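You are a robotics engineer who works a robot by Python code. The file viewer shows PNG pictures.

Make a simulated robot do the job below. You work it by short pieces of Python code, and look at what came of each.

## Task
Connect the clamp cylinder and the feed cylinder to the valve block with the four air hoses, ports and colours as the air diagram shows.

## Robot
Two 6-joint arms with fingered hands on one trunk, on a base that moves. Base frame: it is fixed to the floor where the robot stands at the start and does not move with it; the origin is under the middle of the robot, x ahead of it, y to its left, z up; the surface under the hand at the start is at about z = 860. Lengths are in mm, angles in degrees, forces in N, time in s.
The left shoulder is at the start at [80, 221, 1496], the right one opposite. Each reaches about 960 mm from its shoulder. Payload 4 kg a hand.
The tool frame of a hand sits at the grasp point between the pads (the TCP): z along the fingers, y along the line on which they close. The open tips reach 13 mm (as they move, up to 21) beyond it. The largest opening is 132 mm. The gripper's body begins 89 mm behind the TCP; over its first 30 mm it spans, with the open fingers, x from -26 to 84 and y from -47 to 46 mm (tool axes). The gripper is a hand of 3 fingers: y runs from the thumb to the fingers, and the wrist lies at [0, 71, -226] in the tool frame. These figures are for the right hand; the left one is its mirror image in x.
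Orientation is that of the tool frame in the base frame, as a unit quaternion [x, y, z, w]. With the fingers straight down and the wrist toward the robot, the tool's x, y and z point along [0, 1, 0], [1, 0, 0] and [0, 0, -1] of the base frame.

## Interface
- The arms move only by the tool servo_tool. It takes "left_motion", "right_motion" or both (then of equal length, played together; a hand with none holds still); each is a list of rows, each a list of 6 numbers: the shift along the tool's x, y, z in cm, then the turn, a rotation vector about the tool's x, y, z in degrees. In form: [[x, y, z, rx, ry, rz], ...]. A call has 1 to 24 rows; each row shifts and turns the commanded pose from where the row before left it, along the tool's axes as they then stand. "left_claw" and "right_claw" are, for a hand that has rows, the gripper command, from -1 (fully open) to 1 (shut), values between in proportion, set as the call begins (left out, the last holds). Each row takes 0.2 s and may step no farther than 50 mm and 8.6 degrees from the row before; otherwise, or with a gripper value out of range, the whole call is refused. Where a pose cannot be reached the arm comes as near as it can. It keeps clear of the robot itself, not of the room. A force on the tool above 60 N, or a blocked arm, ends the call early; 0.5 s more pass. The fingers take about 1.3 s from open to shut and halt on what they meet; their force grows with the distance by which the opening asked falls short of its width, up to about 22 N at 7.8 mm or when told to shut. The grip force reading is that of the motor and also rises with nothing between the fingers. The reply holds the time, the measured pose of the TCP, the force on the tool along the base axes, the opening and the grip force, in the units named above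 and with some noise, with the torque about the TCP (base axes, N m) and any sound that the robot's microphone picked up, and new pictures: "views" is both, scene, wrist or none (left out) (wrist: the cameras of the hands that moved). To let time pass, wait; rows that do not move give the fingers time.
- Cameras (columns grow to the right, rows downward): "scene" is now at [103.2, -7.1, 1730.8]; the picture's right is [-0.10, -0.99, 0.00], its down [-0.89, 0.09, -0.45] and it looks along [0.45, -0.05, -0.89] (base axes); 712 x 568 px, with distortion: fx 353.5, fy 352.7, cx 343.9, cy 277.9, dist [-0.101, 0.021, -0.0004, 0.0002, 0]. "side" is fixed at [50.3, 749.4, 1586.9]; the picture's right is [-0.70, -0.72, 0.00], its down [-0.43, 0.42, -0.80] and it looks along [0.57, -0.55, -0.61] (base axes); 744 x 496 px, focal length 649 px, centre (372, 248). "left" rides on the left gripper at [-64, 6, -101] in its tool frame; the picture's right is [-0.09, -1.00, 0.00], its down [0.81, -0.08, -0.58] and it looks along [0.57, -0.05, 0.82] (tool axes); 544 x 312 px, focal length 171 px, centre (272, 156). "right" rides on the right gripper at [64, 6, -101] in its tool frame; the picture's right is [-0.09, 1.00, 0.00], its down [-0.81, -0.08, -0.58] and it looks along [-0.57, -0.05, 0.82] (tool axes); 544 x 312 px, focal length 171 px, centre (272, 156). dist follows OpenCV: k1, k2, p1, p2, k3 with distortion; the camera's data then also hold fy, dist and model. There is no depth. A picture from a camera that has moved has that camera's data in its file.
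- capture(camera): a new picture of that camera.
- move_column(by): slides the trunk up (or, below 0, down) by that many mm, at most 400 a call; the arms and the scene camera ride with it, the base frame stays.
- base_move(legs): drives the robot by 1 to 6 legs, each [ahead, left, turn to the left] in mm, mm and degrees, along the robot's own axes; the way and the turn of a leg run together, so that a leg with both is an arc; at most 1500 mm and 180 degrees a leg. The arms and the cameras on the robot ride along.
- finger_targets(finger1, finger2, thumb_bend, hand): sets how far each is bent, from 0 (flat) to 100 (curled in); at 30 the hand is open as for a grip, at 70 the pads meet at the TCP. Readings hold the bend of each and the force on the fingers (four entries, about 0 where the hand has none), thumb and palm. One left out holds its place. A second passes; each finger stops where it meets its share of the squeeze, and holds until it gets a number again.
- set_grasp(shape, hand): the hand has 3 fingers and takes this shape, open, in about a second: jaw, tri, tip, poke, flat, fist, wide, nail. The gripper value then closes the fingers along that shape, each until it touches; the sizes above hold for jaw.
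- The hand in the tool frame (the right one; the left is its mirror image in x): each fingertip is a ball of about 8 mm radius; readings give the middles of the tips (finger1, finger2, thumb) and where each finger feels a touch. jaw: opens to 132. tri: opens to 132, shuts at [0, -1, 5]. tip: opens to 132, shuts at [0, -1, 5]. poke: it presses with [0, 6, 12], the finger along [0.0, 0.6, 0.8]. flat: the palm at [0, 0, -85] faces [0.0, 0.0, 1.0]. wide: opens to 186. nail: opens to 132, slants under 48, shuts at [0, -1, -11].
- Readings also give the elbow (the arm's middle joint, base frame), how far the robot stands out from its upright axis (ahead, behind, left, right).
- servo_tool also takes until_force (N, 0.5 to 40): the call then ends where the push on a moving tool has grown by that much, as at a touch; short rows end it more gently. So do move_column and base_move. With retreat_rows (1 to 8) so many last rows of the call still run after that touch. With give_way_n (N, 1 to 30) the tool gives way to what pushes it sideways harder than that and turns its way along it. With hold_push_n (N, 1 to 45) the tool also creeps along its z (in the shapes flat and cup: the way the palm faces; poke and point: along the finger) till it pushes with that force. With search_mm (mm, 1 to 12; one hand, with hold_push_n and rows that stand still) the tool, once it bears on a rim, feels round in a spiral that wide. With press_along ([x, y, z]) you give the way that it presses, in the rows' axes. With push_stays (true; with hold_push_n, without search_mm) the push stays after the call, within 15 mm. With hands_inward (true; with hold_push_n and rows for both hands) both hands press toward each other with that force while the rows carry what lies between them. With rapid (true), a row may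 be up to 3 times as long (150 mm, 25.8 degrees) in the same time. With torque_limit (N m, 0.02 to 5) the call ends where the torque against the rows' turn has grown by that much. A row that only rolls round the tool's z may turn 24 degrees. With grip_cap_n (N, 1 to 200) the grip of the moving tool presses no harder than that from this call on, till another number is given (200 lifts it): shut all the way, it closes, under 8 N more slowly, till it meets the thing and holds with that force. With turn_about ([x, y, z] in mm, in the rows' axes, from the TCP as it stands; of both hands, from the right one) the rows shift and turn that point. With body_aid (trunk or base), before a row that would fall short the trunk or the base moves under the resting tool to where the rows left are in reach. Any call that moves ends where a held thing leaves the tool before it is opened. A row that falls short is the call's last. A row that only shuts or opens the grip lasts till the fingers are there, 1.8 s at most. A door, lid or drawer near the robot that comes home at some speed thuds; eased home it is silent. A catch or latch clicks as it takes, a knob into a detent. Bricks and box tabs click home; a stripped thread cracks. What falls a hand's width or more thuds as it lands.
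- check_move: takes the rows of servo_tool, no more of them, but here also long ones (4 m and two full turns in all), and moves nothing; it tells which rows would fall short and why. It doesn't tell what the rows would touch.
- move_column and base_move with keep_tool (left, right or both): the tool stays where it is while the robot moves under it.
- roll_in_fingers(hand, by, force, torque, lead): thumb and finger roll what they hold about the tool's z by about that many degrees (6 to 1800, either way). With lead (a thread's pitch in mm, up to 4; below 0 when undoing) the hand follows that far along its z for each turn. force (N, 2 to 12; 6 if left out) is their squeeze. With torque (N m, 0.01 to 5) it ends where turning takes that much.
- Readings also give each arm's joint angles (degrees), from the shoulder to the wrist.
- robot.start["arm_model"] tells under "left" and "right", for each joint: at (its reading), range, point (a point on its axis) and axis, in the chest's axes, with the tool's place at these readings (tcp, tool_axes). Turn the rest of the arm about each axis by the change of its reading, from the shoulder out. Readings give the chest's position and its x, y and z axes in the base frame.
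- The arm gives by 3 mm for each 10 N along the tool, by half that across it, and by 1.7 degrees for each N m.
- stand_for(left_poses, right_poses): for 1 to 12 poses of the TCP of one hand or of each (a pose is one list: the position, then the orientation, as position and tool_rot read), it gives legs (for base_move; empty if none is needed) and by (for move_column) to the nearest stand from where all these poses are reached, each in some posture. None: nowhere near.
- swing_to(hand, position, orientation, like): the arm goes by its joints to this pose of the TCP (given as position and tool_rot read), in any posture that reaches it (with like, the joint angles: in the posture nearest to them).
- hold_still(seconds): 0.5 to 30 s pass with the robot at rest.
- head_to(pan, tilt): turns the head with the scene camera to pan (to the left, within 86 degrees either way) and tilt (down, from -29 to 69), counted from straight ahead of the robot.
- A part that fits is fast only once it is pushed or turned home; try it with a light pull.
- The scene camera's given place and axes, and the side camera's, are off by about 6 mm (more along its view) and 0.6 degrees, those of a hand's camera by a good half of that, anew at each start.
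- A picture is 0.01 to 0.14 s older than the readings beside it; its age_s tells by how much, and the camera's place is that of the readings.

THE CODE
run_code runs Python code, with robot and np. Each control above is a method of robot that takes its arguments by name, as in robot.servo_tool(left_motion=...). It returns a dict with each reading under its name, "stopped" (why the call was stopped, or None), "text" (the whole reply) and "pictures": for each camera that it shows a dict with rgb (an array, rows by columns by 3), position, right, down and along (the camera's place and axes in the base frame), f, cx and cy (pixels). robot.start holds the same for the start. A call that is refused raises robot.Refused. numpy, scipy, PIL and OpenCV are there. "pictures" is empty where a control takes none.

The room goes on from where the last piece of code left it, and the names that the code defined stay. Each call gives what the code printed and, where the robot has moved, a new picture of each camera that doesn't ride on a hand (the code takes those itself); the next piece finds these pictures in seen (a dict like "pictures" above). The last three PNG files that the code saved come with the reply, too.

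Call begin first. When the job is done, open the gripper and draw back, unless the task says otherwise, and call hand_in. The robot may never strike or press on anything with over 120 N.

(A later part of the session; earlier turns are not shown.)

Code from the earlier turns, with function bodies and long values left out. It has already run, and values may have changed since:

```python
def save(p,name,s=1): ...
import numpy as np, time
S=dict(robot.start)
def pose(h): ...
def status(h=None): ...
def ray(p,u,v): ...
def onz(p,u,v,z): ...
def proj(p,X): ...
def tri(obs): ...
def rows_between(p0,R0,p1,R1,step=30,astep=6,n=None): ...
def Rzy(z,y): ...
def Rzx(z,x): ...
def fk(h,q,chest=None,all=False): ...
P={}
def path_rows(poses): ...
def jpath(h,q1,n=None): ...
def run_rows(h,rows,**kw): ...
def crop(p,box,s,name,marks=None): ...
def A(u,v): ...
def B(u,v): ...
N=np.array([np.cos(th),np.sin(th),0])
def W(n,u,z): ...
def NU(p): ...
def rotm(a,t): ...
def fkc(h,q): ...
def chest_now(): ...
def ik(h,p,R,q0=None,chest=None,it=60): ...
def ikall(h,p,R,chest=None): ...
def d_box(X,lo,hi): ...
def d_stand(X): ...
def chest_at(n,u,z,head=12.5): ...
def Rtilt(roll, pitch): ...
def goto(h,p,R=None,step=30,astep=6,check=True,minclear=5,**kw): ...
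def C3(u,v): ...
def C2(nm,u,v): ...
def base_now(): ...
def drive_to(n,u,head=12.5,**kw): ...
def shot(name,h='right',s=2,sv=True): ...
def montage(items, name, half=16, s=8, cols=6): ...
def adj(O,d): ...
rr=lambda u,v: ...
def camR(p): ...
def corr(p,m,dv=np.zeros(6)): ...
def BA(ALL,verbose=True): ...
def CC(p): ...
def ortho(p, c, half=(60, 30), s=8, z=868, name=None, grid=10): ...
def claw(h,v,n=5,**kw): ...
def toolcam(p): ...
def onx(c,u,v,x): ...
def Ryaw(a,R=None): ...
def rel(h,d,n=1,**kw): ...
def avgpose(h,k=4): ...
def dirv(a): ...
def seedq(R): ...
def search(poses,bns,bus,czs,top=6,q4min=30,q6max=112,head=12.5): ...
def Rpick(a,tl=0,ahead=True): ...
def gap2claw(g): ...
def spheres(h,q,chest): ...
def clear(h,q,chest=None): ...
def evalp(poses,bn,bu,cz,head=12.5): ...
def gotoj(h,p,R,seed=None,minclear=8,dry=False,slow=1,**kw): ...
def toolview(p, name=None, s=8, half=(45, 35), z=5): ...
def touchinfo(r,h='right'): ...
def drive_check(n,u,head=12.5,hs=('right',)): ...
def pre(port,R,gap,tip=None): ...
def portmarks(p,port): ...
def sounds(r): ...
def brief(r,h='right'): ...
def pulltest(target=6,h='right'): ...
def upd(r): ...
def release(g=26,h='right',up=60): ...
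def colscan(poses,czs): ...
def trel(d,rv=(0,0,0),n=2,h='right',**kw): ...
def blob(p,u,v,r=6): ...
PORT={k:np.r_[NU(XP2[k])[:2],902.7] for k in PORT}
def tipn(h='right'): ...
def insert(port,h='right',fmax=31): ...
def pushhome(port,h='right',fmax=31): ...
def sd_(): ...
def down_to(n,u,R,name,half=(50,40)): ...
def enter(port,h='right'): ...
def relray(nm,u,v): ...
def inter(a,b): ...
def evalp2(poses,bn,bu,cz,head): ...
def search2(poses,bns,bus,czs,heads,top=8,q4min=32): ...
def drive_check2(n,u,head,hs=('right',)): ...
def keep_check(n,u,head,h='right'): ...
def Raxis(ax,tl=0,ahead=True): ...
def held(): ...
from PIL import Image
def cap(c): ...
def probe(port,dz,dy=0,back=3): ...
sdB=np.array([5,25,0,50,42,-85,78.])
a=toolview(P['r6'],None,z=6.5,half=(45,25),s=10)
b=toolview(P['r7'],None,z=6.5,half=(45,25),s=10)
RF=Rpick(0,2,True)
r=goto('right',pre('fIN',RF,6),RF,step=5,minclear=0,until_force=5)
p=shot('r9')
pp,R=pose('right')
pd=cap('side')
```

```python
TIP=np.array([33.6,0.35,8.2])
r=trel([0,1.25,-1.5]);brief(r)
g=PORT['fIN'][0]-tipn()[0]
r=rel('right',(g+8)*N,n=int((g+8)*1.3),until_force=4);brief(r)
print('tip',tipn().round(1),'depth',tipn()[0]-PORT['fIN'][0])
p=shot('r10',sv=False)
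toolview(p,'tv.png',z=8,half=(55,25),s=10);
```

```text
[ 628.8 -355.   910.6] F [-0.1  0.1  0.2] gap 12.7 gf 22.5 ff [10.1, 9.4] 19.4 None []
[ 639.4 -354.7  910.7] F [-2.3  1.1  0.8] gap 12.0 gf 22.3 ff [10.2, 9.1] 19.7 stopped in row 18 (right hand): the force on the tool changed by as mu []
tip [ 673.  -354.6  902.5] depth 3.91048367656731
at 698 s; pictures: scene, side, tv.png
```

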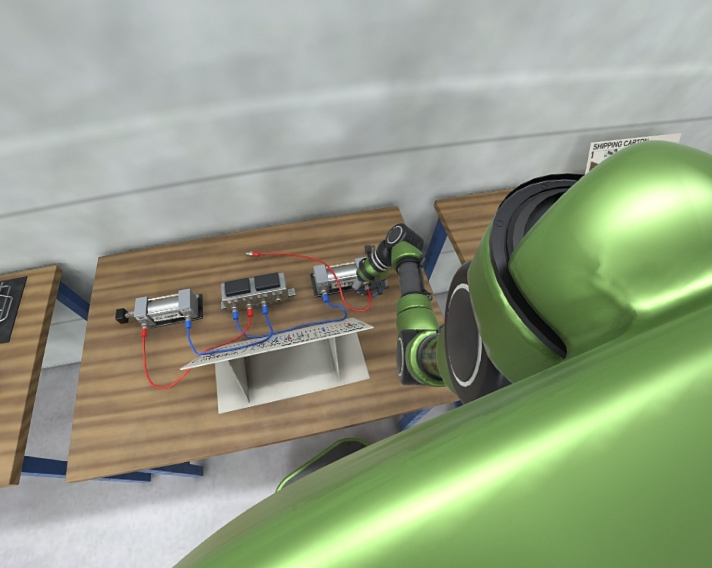

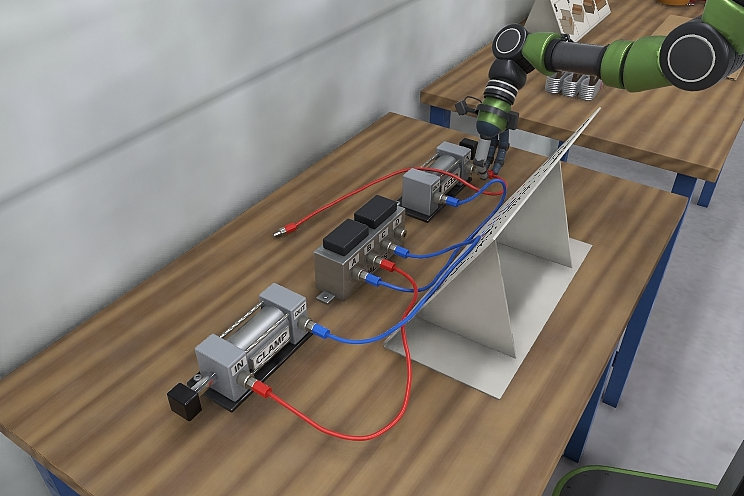

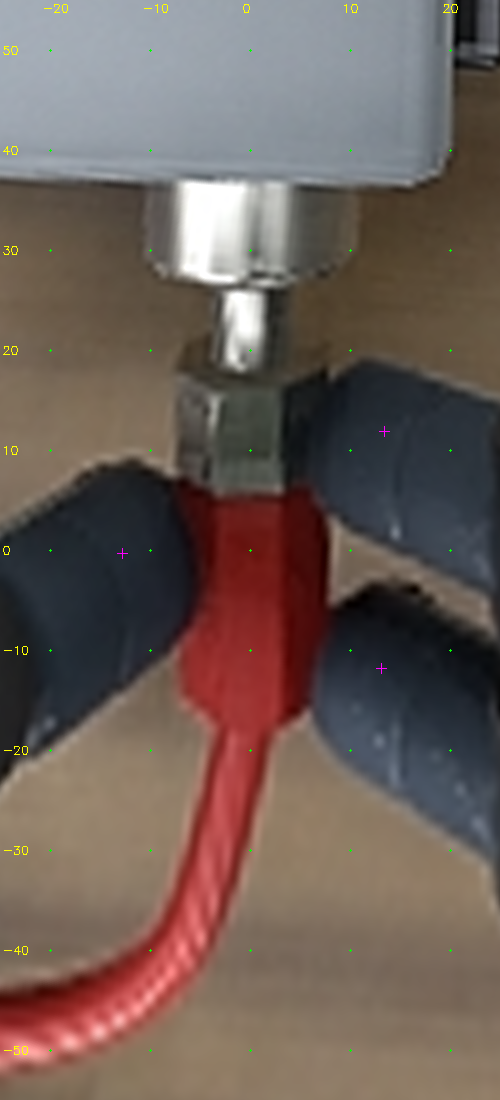

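```python
ok=pushhome('fIN',fmax=29);print(ok, tipn()[0]-PORT['fIN'][0])
p=shot('r11',sv=False)
toolview(p,'tv.png',z=8,half=(55,25),s=10);
```

```text
[ 638.8 -354.4  910.9] F [-4.5 -0.3 -0.5] gap 12.0 gf 22.4 ff [10.2, 9.1] 19.7 None []
[ 643.2 -353.7  910.9] F [-5.3 -0.7 -0.4] gap 12.0 gf 22.1 ff [10.5, 9.2] 19.6 None []
[ 642.8 -353.5  910.4] F [-7.3 -0.  -0.7] gap 12.0 gf 22.2 ff [10.3, 9.1] 19.8 None []
[ 645.  -354.5  912.4] F [-9.9  0.   1.1] gap 12.0 gf 21.8 ff [10.0, 9.2] 19.8 None []
[ 645.3 -354.2  910.7] F [-13.1  -0.3   1.8] gap 12.0 gf 22.3 ff [10.8, 8.9] 19.5 None []
[ 647.2 -352.9  911.3] F [-15.6  -0.1   2.2] gap 12.0 gf 22.3 ff [10.9, 9.0] 19.6 None []
HEARD snap
[ 650.7 -353.6  911.6] F [-12.9   0.2   1. ] gap 12.0 gf 22.1 ff [10.7, 8.9] 19.6 None ['heard: snap']
depth 15.1
True 15.128517865371236
at 703 s; pictures: scene, side, tv.png
```

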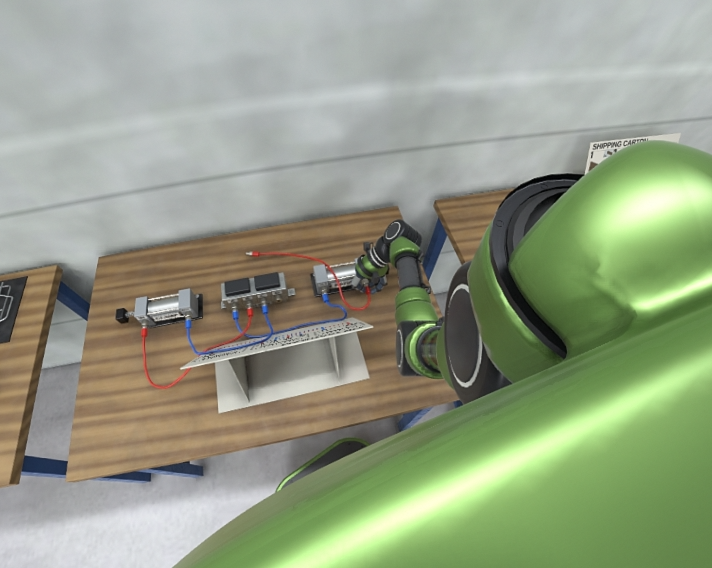

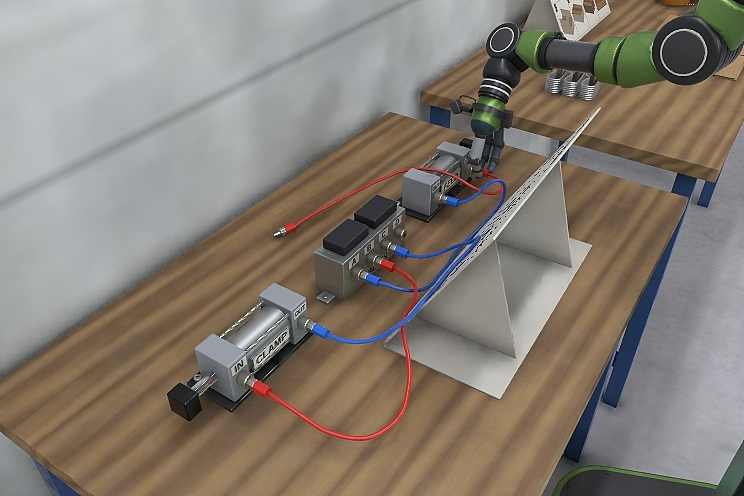

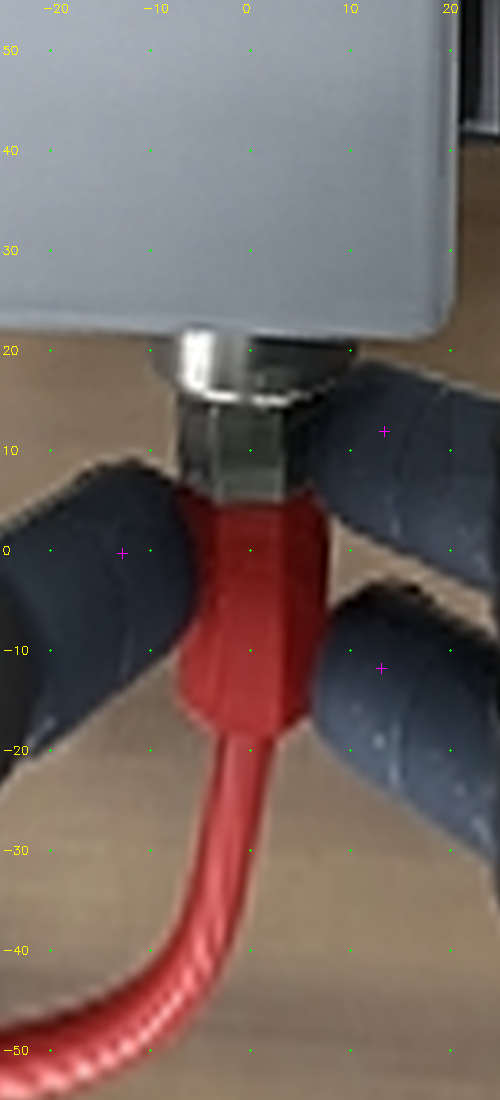

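```python
pulltest();print('depth after',tipn()[0]-PORT['fIN'][0])
release(26,up=80)
p=shot('r12')
r=goto('right',W(700,-330,1080),Rpick(-10,0,True));brief(r)
pd=cap('side');crop(pd,(250,100,560,320),4,'side_c.png')
ps=cap('scene')
ortho(ps,(800,-150),half=(300,200),s=2,z=867,name='o.png',grid=50);
```

```text
[ 650.3 -353.6  911.7] F [-7.  -0.8 -0.2] gap 12.0 gf 22.2 ff [10.8, 8.8] 19.3 None []
[ 650.3 -353.9  911. ] F [ 0.8  0.7 -0.4] gap 12.0 gf 22.2 ff [10.5, 8.8] 19.6 None []
[ 650.1 -353.9  911. ] F [ 6.3  0.8 -1.3] gap 12.0 gf 22.1 ff [10.7, 8.7] 19.3 None []
[ 650.4 -354.   911. ] F [ 1.1  2.4 -1. ] gap 12.0 gf 21.8 ff [10.2, 8.6] 19.9 None []
[ 650.6 -353.7  910.6] F [-2.8 -0.4  0.6] gap 12.8 gf 21.8 ff [11.1, 9.8] 20.0 None []
[ 649.5 -354.8  910.5] F [-1.3 -1.6  0.4] gap 12.9 gf 22.1 ff [11.3, 10.1] 19.7 None []
[ 649.4 -354.8  910.5] F [-0.2 -1.3 -0.3] gap 12.9 gf 21.7 ff [11.0, 9.8] 20.1 None []
depth after 13.947014923648794
[ 648.8 -354.   910.2] F [ 0.1 -0.3 -1. ] gap 26.3 gf 0.0 ff [0.0, 0.1] 0.0 None []
[ 644.8 -353.4  931.9] F [ 0.3 -0.7  0.5] gap 26.3 gf 0.1 ff [0.0, 0.1] 0.0 None []
[ 637.2 -354.2  991.9] F [0.1 0.5 0.6] gap 26.3 gf 0.1 ff [0.1, 0.1] 0.0 None []
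[ 701.1 -329.7 1079.7] F [-0.2 -0.7  0.1] gap 26.3 gf 0.0 ff [0.0, 0.0] 0.0 None []
at 714 s; pictures: scene, side, r12.png, side_c.png, o.png
```

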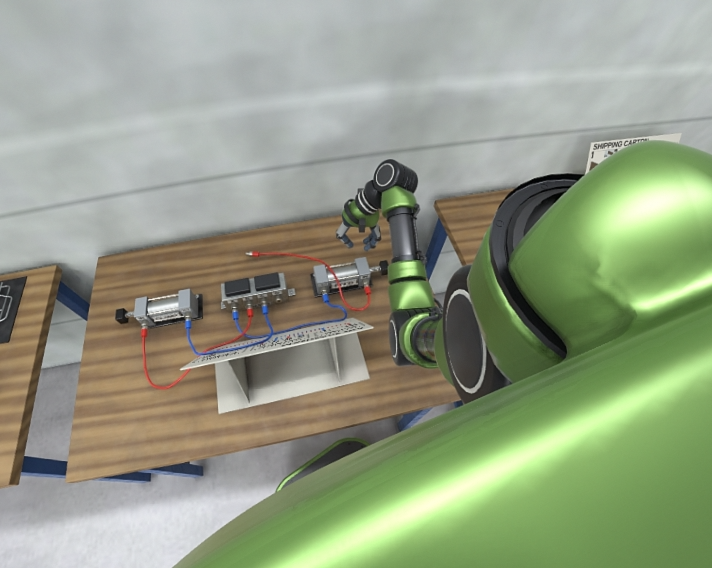

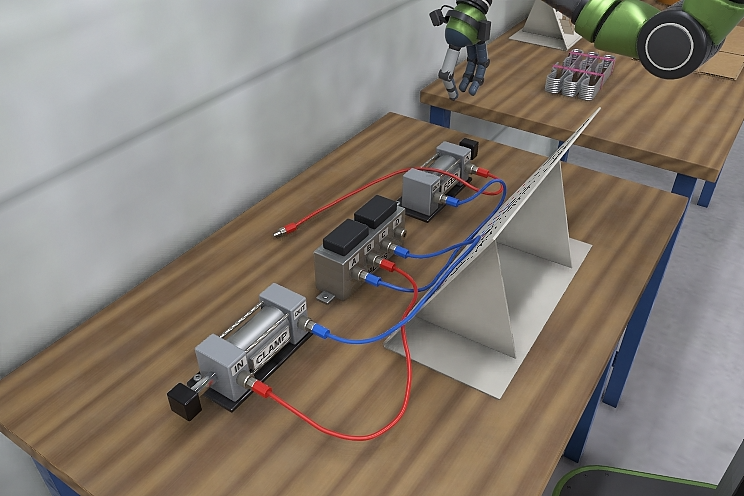

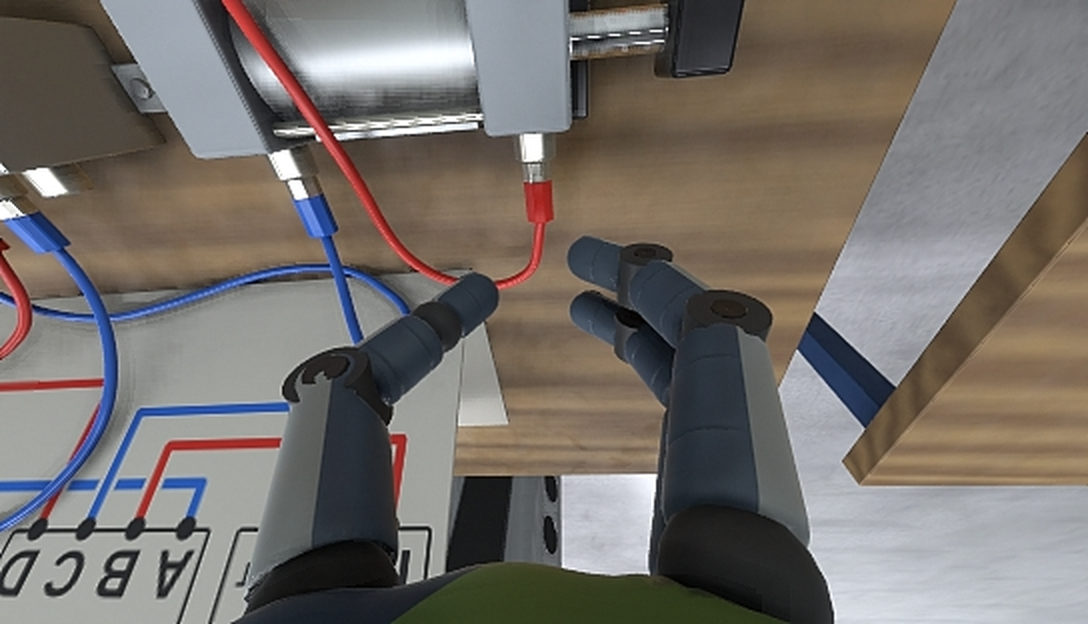

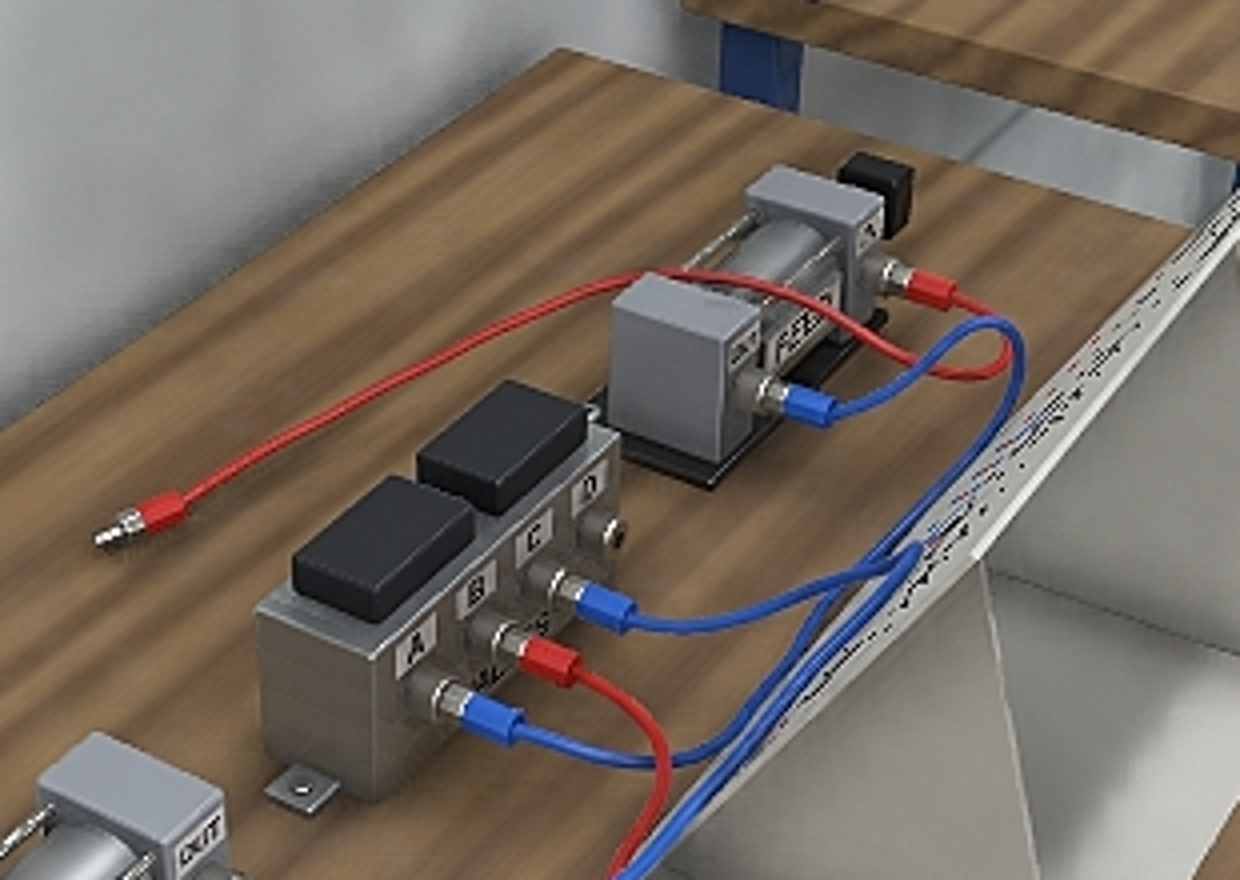

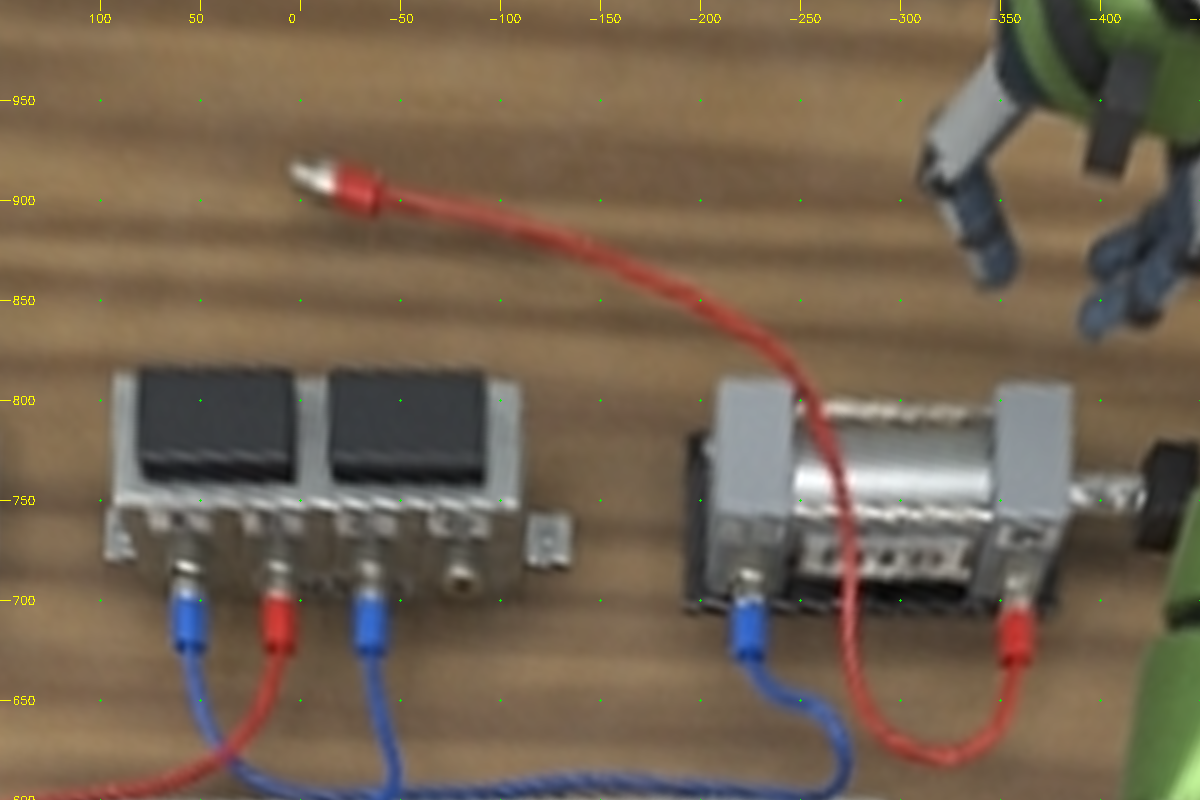

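```python
sdBh=np.array([40,20,0,60,-20,-50,-140.])
Rb=Rpick(75,1,False)
print('behind pick')
res=search2([(W(890,-35,875),Rb,sdBh),(W(890,-35,950),Rb,sdBh)],[130,160,190],[-160,-80,0,80],[1584],[12.5,25,40,55],top=8)
print('ahead pick')
sdAh=np.array([30,20,0,60,10,-100,10.])
for tl in (0,-6):
    Ra=Rpick(75,tl,True)
    res=search2([(W(890,-35,875),Ra,sdAh),(W(890,-35,930),Ra,sdAh)],[160,190,220],[-80,0,80,160],[1584],[12.5,25,40,55],top=4)
print('D behind')
TIP=np.array([-33.5,1,7]);RD=Rpick(0,-20,False)
sdD=np.array([5,25,0,50,-20,-85,-78.])
res=search2([(pre('D',RD,8)+[0,0,25],RD,sdD),(pre('D',RD,-15),RD,sdD)],[20,35,50],[-160,-120,-80,0,80,160],[1584],[0,12.5,25,40],top=10)
print('D ahead')
TIP=np.array([33.5,1,7]);RD2=Rpick(0,2,True)
res=search2([(pre('D',RD2,8)+[0,0,25],RD2,sdB),(pre('D',RD2,-15),RD2,sdB)],[20,35,50],[-160,-120,-80,0,80,160],[1584],[0,12.5,25,40],top=5)
```

```text
behind pick
(51, 25, 190, 80, 1584, [(51, [1, 31, 34, -34, -31, -129]), (51, [1, 23, 60, -23, -47, -143])])
(51, 40, 160, 0, 1584, [(51, [11, 28, 37, -37, -35, -124]), (51, [11, 21, 62, -26, -50, -138])])
(51, 40, 190, -80, 1584, [(51, [1, 29, 37, -42, -40, -113]), (51, [1, 22, 62, -32, -55, -127])])
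(51, 55, 130, -80, 1584, [(51, [23, 30, 35, -39, -36, -119]), (51, [23, 22, 61, -29, -51, -133])])
(51, 55, 190, -160, 1584, [(51, [11, 24, 45, -41, -46, -111]), (51, [11, 19, 66, -34, -59, -123])])
(43, 55, 160, -80, 1584, [(51, [21, 22, 48, -36, -41, -122]), (43, [21, 17, 69, -29, -54, -134])])
(38, 55, 130, 0, 1584, [(51, [31, 24, 45, -30, -35, -134]), (38, [31, 18, 67, -22, -49, -145])])
(37, 40, 160, 80, 1584, [(51, [20, 24, 45, -27, -33, -139]), (37, [20, 18, 67, -20, -48, -149])])
ahead pick
(3, 55, 220, 0, 1584, [(3, [35, 28, 39, 12, -99, 21]), (3, [35, 23, 57, 13, -112, 24])])
D behind
(26, 25, 20, -120, 1584, [(26, [-12, 27, 53, -18, -88, -64]), (43, [-11, 35, 34, -19, -78, -61])])
(25, 12.5, 20, 80, 1584, [(25, [-4, 27, 53, -20, -82, -82]), (43, [-4, 36, 32, -21, -71, -79])])
(25, 12.5, 20, 160, 1584, [(25, [4, 27, 53, -20, -79, -90]), (43, [4, 36, 32, -22, -69, -86])])
(24, 12.5, 35, 0, 1584, [(24, [-13, 26, 54, -19, -85, -74]), (40, [-13, 35, 34, -20, -75, -71])])
(21, 25, 50, -160, 1584, [(21, [-17, 25, 56, -17, -91, -59]), (35, [-16, 32, 39, -18, -82, -58])])
(19, 12.5, 35, 80, 1584, [(19, [-4, 24, 58, -20, -84, -83]), (29, [-4, 31, 41, -21, -75, -80])])
(19, 12.5, 35, 160, 1584, [(19, [4, 24, 58, -20, -81, -91]), (29, [4, 31, 41, -21, -72, -88])])
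(19, 25, 20, -80, 1584, [(19, [-8, 24, 58, -19, -89, -68]), (28, [-7, 31, 42, -19, -80, -66])])
(19, 25, 35, -120, 1584, [(19, [-12, 24, 57, -18, -90, -64]), (30, [-11, 31, 42, -18, -82, -62])])
(18, 12.5, 50, 0, 1584, [(18, [-13, 23, 58, -19, -87, -75]), (27, [-13, 30, 42, -20, -78, -72])])
D ahead
(19, 25, 20, -160, 1584, [(19, [-9, 26, 53, 43, -67, 99]), (36, [-8, 34, 33, 46, -60, 90])])
(16, 12.5, 35, 0, 1584, [(16, [-6, 25, 54, 43, -78, 87]), (33, [-6, 34, 34, 45, -70, 79])])
(16, 12.5, 50, -80, 1584, [(16, [-15, 25, 54, 43, -72, 94]), (33, [-15, 34, 35, 46, -65, 85])])
(15, 12.5, 35, 80, 1584, [(15, [3, 24, 55, 42, -84, 81]), (30, [2, 33, 36, 44, -76, 74])])
(13, 12.5, 50, 160, 1584, [(13, [12, 23, 56, 41, -90, 75]), (25, [11, 31, 39, 41, -83, 69])])
at 714 s; pictures: none, as the robot has not moved
```

```python
R1=Rpick(45,0,False)
for tp in [(760,-200,1100),(780,-150,1080),(750,-120,1080)]:
    gotoj('right',W(*tp),R1,seed=sdBh,dry=True)
```

```text
q [   2.    25.     0.    81.7  -35.6  -87.6 -120. ] e 0.0012052470181574443 (49, 'stand', 'elbow') [[697.0, -332.0, 1081.0], [769.0, -335.0, 1086.0], [824.0, -301.0, 1107.0], [844.0, -243.0, 1122.0], [828.0, -191.0, 1115.0], [792.0, -175.0, 1099.0], [760.0, -200.0, 1100.0]]
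q [  -2.1   30.9    0.    68.9  -37.   -84.4 -112.6] e 0.004707019184941077 (50, 'stand', 'elbow') [[697.0, -332.0, 1081.0], [772.0, -330.0, 1080.0], [831.0, -292.0, 1096.0], [856.0, -227.0, 1105.0], [845.0, -166.0, 1097.0], [810.0, -138.0, 1080.0], [780.0, -150.0, 1080.0]]
q [  -6.2   28.4    0.    72.9  -37.9  -88.1 -110.4] e 0.014419542557571741 (49, 'stand', 'elbow') [[697.0, -332.0, 1081.0], [767.0, -324.0, 1080.0], [822.0, -280.0, 1095.0], [842.0, -210.0, 1104.0], [824.0, -144.0, 1096.0], [785.0, -112.0, 1080.0], [750.0, -120.0, 1080.0]]
at 714 s; pictures: none, as the robot has not moved
```

```python
r=gotoj('right',W(780,-150,1080),R1,seed=sdBh);brief(r)
r=claw('right',gap2claw(40));brief(r)
print(keep_check(165,0,37))
r=goto('right',W(820,-120,1060),Rpick(55,0,False));brief(r)
print(keep_check(165,0,37),S['right_joint angles'])
```

```text
[ 780.5 -150.  1079.9] F [ 0.4 -0.6 -1.1] gap 26.3 gf 0.0 ff [0.0, 0.0] 0.1 None []
[ 780.5 -150.1 1079.9] F [-0.   0.4  0.1] gap 38.8 gf 0.0 ff [0.1, 0.1] 0.1 None []
(((9, 'stand', 'elbow'), 0, [15.0, 6.0, 105.0, -32.0, -86.0, -131.0]), 0, 68.0)
[ 819.9 -119.6 1058.2] F [-0.4  0.6  0.4] gap 38.8 gf 0.1 ff [0.0, 0.0] 0.0 None []
(((10, 'stand', 'elbow'), 0, [13.0, 10.0, 96.0, -28.0, -78.0, -135.0]), 0, 52.0) [-2.6, 37.4, 0.0, 54.7, -35.4, -72.4, -115.6]
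at 727 s; pictures: scene, side
```

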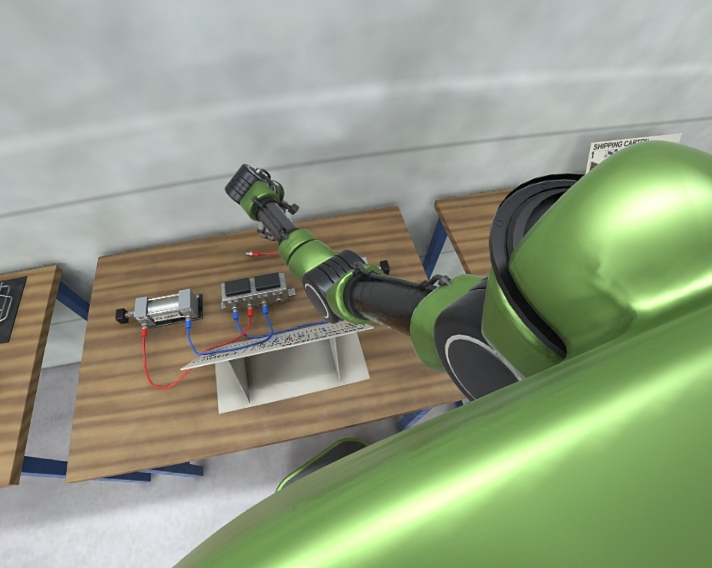

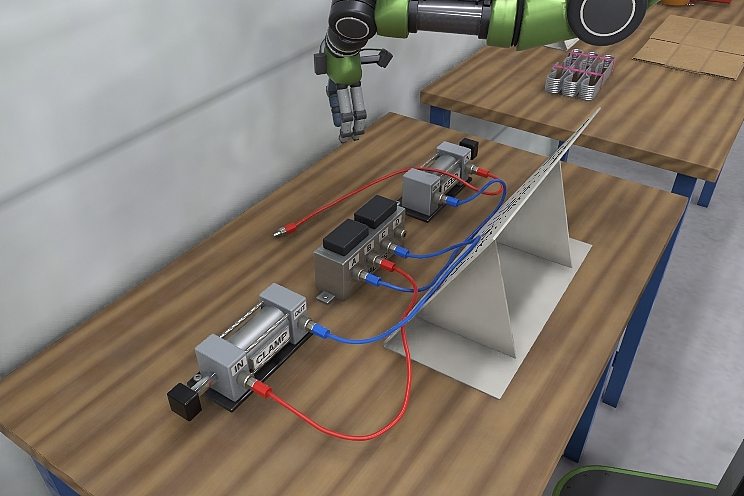

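```python
print(keep_check(120,-50,37))
r=drive_to(120,-50,37,keep_tool='right');brief(r)
Rb=Rpick(75,1,False)
r=goto('right',W(885,-40,1010),Rb);brief(r);print(S['right_joint angles'])
k=keep_check(165,10,S['robot x, y, heading'][2]);print(k)
if k[0][0][0]>15:
    r=drive_to(165,10,S['robot x, y, heading'][2],keep_tool='right');brief(r)
p=shot('r13')
ortho(p,(890,-35),half=(60,50),s=8,z=867.3,name='o.png');
```

```text
(((29, 'stand', 'elbow'), 0, [9.0, 19.0, 84.0, -31.0, -77.0, -129.0]), 0, 52.0)
base [122.6 -49.5] 37.0 None
[ 819.5 -120.7 1058.4] F [ 0.  -0.9 -0.6] gap 38.8 gf 0.1 ff [0.1, 0.0] 0.1 None []
[ 885.   -40.7 1011.7] F [ 0.8 -0.3 -0.1] gap 38.9 gf 0.0 ff [0.0, 0.1] 0.0 None []
[4.2, 29.8, 0.0, 59.5, -26.8, -56.9, -136.5]
(((42, 'stand', 'elbow'), 0, [9.0, 20.0, 75.0, -23.0, -60.0, -144.0]), 0, 57.0)
base [161.6  11. ] 37.1 None
[ 886.6  -41.9 1011.8] F [ 0.1 -0.8 -0.2] gap 38.9 gf 0.1 ff [0.0, 0.0] 0.0 None []
at 735 s; pictures: scene, side, r13.png, o.png
```

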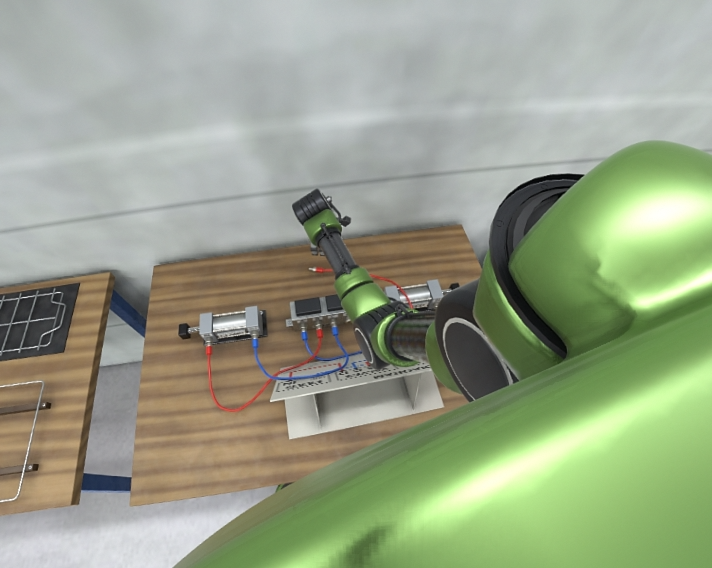

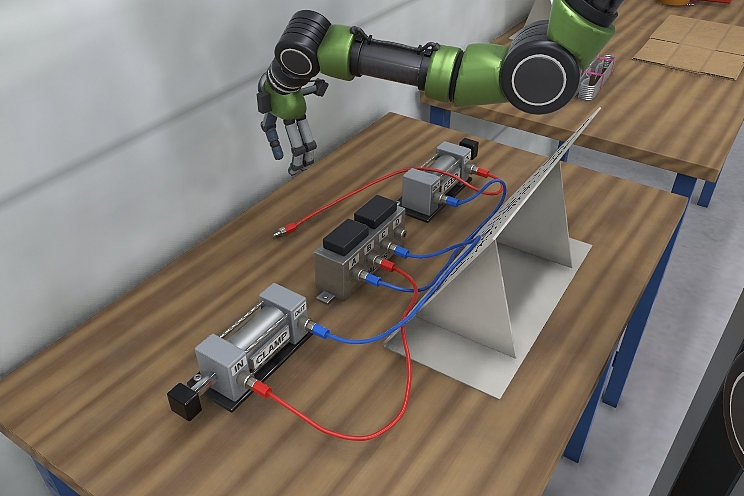

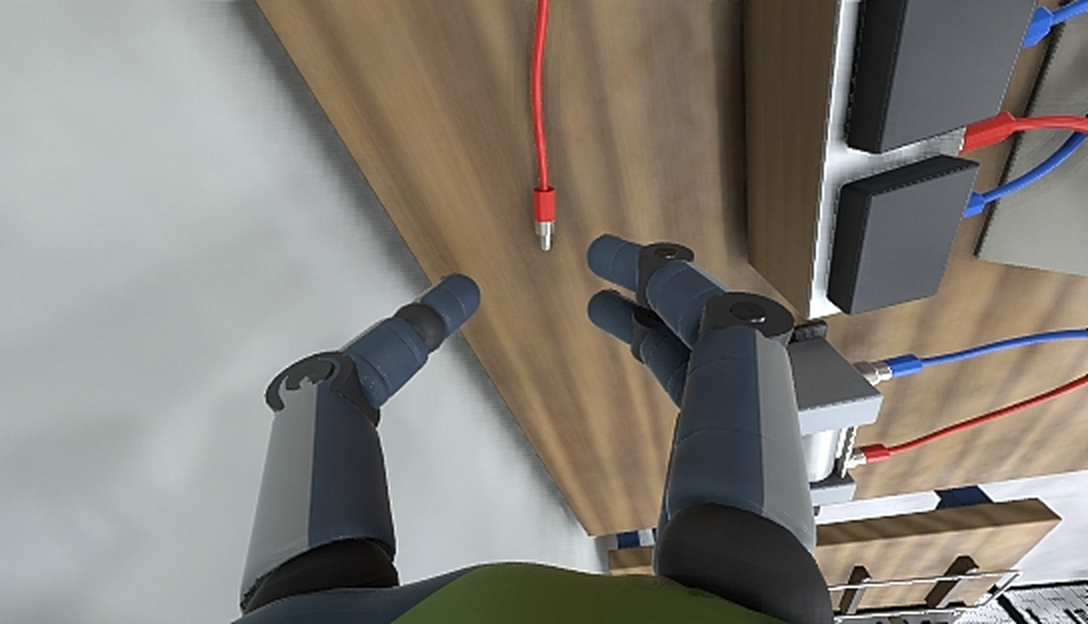

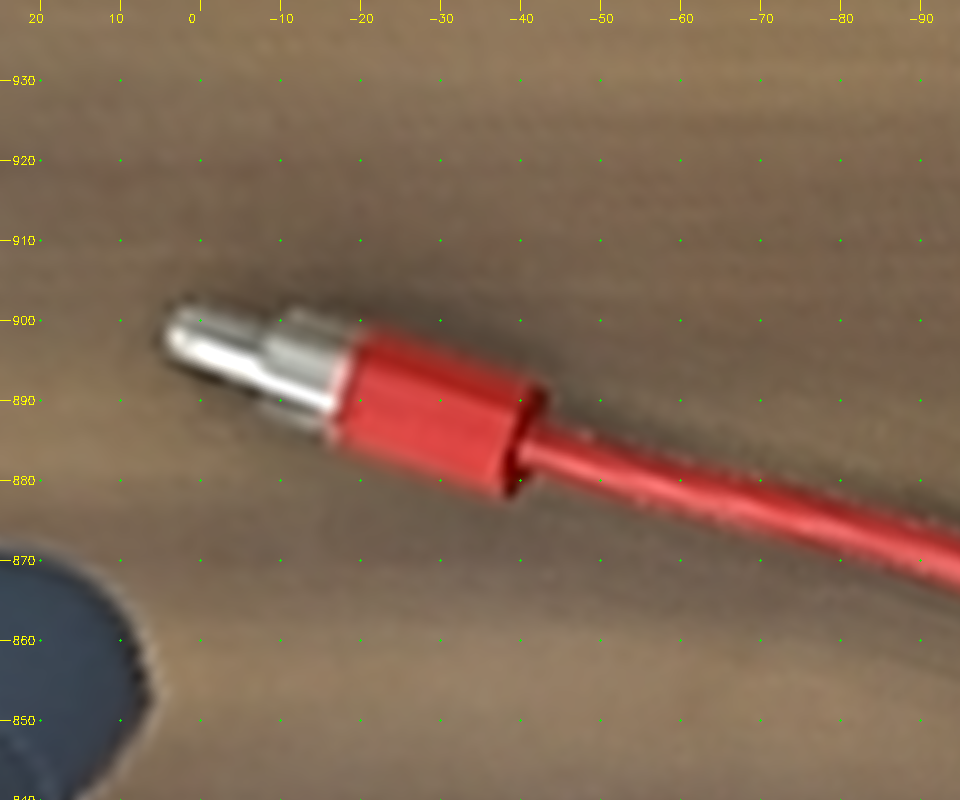

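```python
Rb=Rpick(73,1,False)
r=goto('right',W(880,-55,915),Rb);brief(r)
p1=shot('r14',sv=False)
r=goto('right',W(901,14,915),Rb);brief(r)
p2=shot('r15',sv=False)
a=ortho(p1,(891,-20),half=(50,25),s=10,z=867.3);b=ortho(p2,(891,-20),half=(50,25),s=10,z=867.3)
Image.fromarray(np.vstack([a,b])).save('o.png')
print(NU(CC(p1)['position']),NU(CC(p2)['position']))
```

```text
[878.8 -54.9 915.3] F [ 0.1 -0.1  0.1] gap 38.9 gf 0.1 ff [0.0, 0.1] 0.0 None []
[900.7  14.7 913.6] F [ 0.9 -0.7 -0.2] gap 38.9 gf 0.1 ff [0.1, 0.0] 0.0 None []
[ 848.1 -116.4 1017.9] [ 868.4  -45.1 1017. ]
at 738 s; pictures: scene, side, o.png
```

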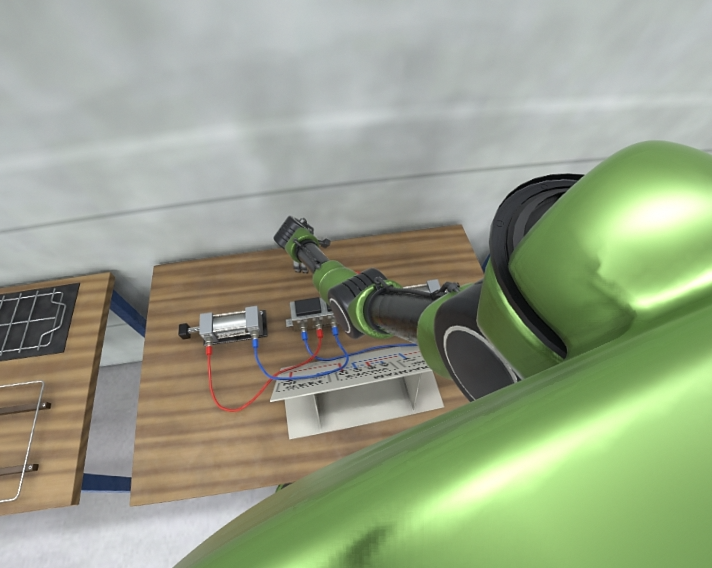

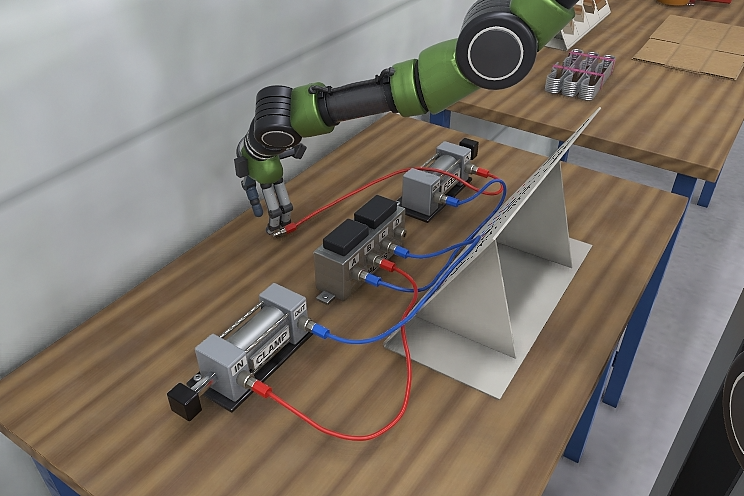

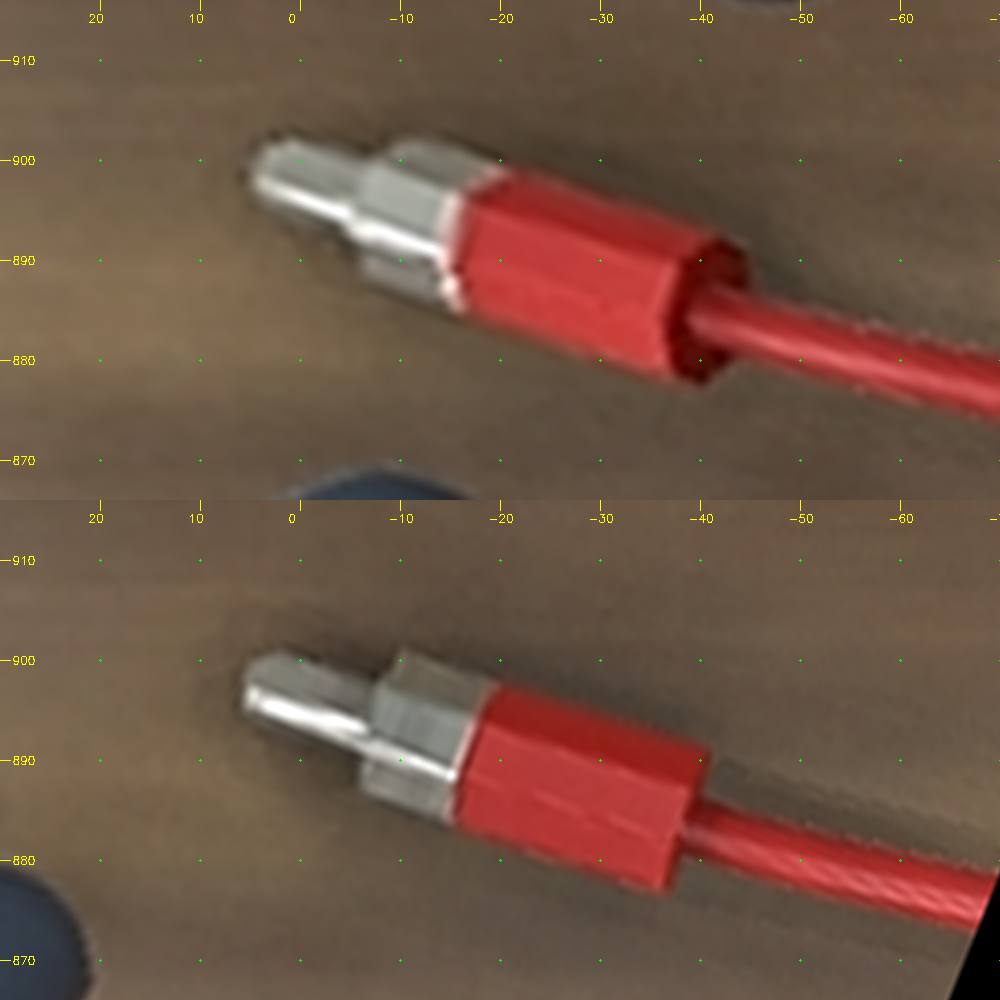

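```python
Rb=Rpick(73,0,False)
r=claw('right',gap2claw(28));brief(r)
r=goto('right',W(889.1,-28.3,900),Rb,step=12,minclear=2);brief(r)
down_to(889.1,-28.3,Rb,'r16');print(S['right_joint angles'],S['right_fingertips'],S['right_finger forces'])
```

```text
[900.9  14.6 913.8] F [-0.3 -0.3  0. ] gap 27.1 gf 0.1 ff [0.0, 0.0] 0.0 None []
[888.9 -29.2 899.7] F [-1.  -0.6 -0.8] gap 27.6 gf 0.0 ff [0.1, 0.0] 0.0 None []
[889.6 -26.1 876.3] F [ 0.3 -0.9  0.4] gap 27.6 gf 0.1 ff [0.1, 0.1] 0.1 stopped in row 12 (right hand): the force on the tool changed by as mu []
[7.5, 30.0, 0.0, 35.1, -37.4, -36.2, -121.1] [[11.9, 21.2, 6.5], [-12.0, 22.9, 5.4], [-0.6, -22.3, 4.6]] [0.0, 0.2, 0.0, 0.0, 0.0, 0.0]
at 746 s; pictures: scene, side, a.png
```

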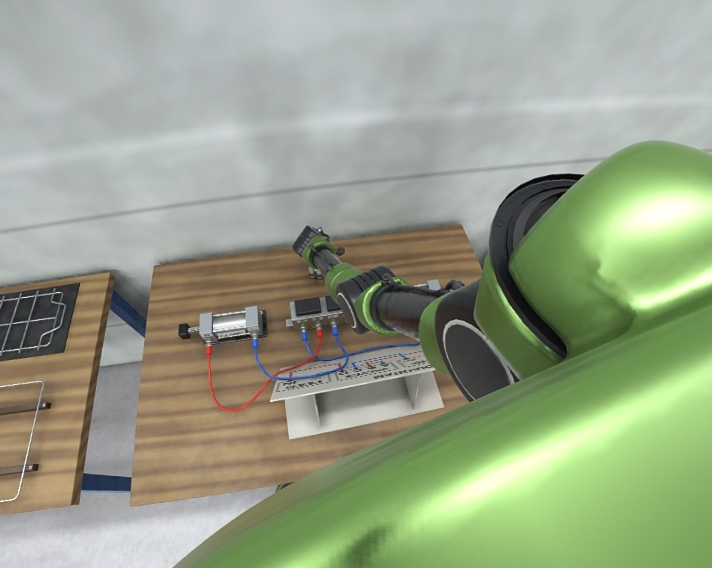

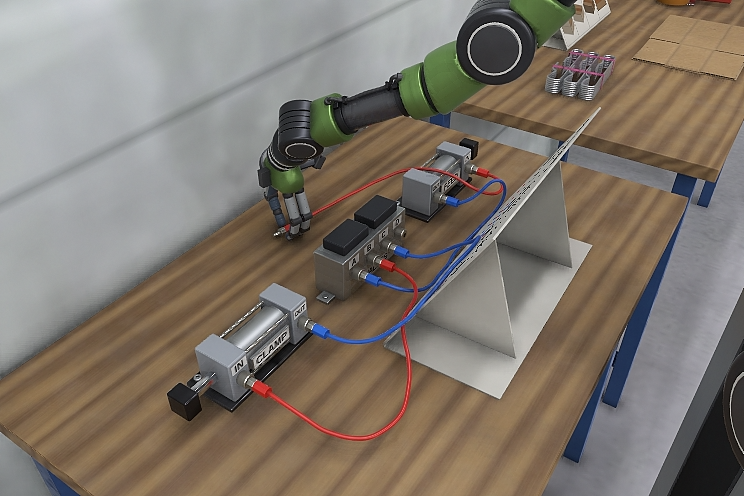

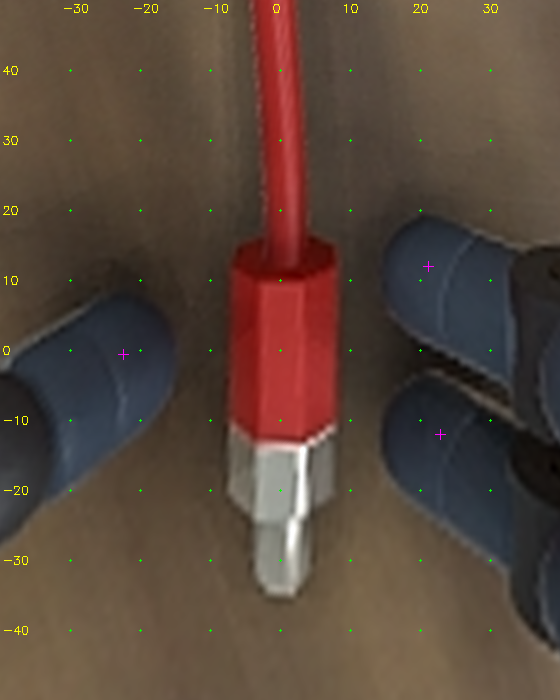

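```python
for i in range(6):
    r=rel('right',[0,0,-0.8],n=3);brief(r)
    if S['right_contact_force'][2]>2.0: break
p=shot('r17',sv=False);a=toolview(p,None,z=7.5,half=(45,25),s=10)
r=claw('right',1,n=7);brief(r);print(S['right_fingertips'],S.get('right_touch'))
r=rel('right',[0,0,12],n=6);brief(r);print(S['right_fingertips'],S.get('right_touch'))
p=shot('r18',sv=False);b=toolview(p,None,z=7.5,half=(45,25),s=10)
Image.fromarray(np.hstack([a,b])).save('tv.png')
```

```text
[889.6 -27.7 875.4] F [ 0.7 -0.8  1.7] gap 27.9 gf 0.0 ff [1.5, 0.0] 0.1 None []
[889.7 -27.6 875.2] F [-1.1 -1.6  4.5] gap 28.0 gf 0.1 ff [0.1, 3.5] 0.5 None []
[888.6 -27.7 873.9] F [0.4 1.2 1.8] gap 13.3 gf 22.0 ff [11.0, 12.2] 20.5 None []
[[12.2, 13.8, 4.8], [-11.8, 13.7, 4.6], [0.0, -13.0, 1.7]] [[11.0, 8.1, 4.9], [-11.0, 8.3, 5.6], [0.5, -7.2, 2.9]]
[889.1 -27.  884.7] F [ 0.6 -0.2  0.1] gap 13.2 gf 22.5 ff [10.0, 10.5] 20.3 None []
[[12.2, 13.8, 4.8], [-11.8, 13.7, 4.6], [0.0, -13.0, 1.7]] [[12.5, 7.1, 4.9], [-11.9, 6.5, 5.4], [0.3, -6.7, 2.7]]
at 752 s; pictures: scene, side, tv.png
```

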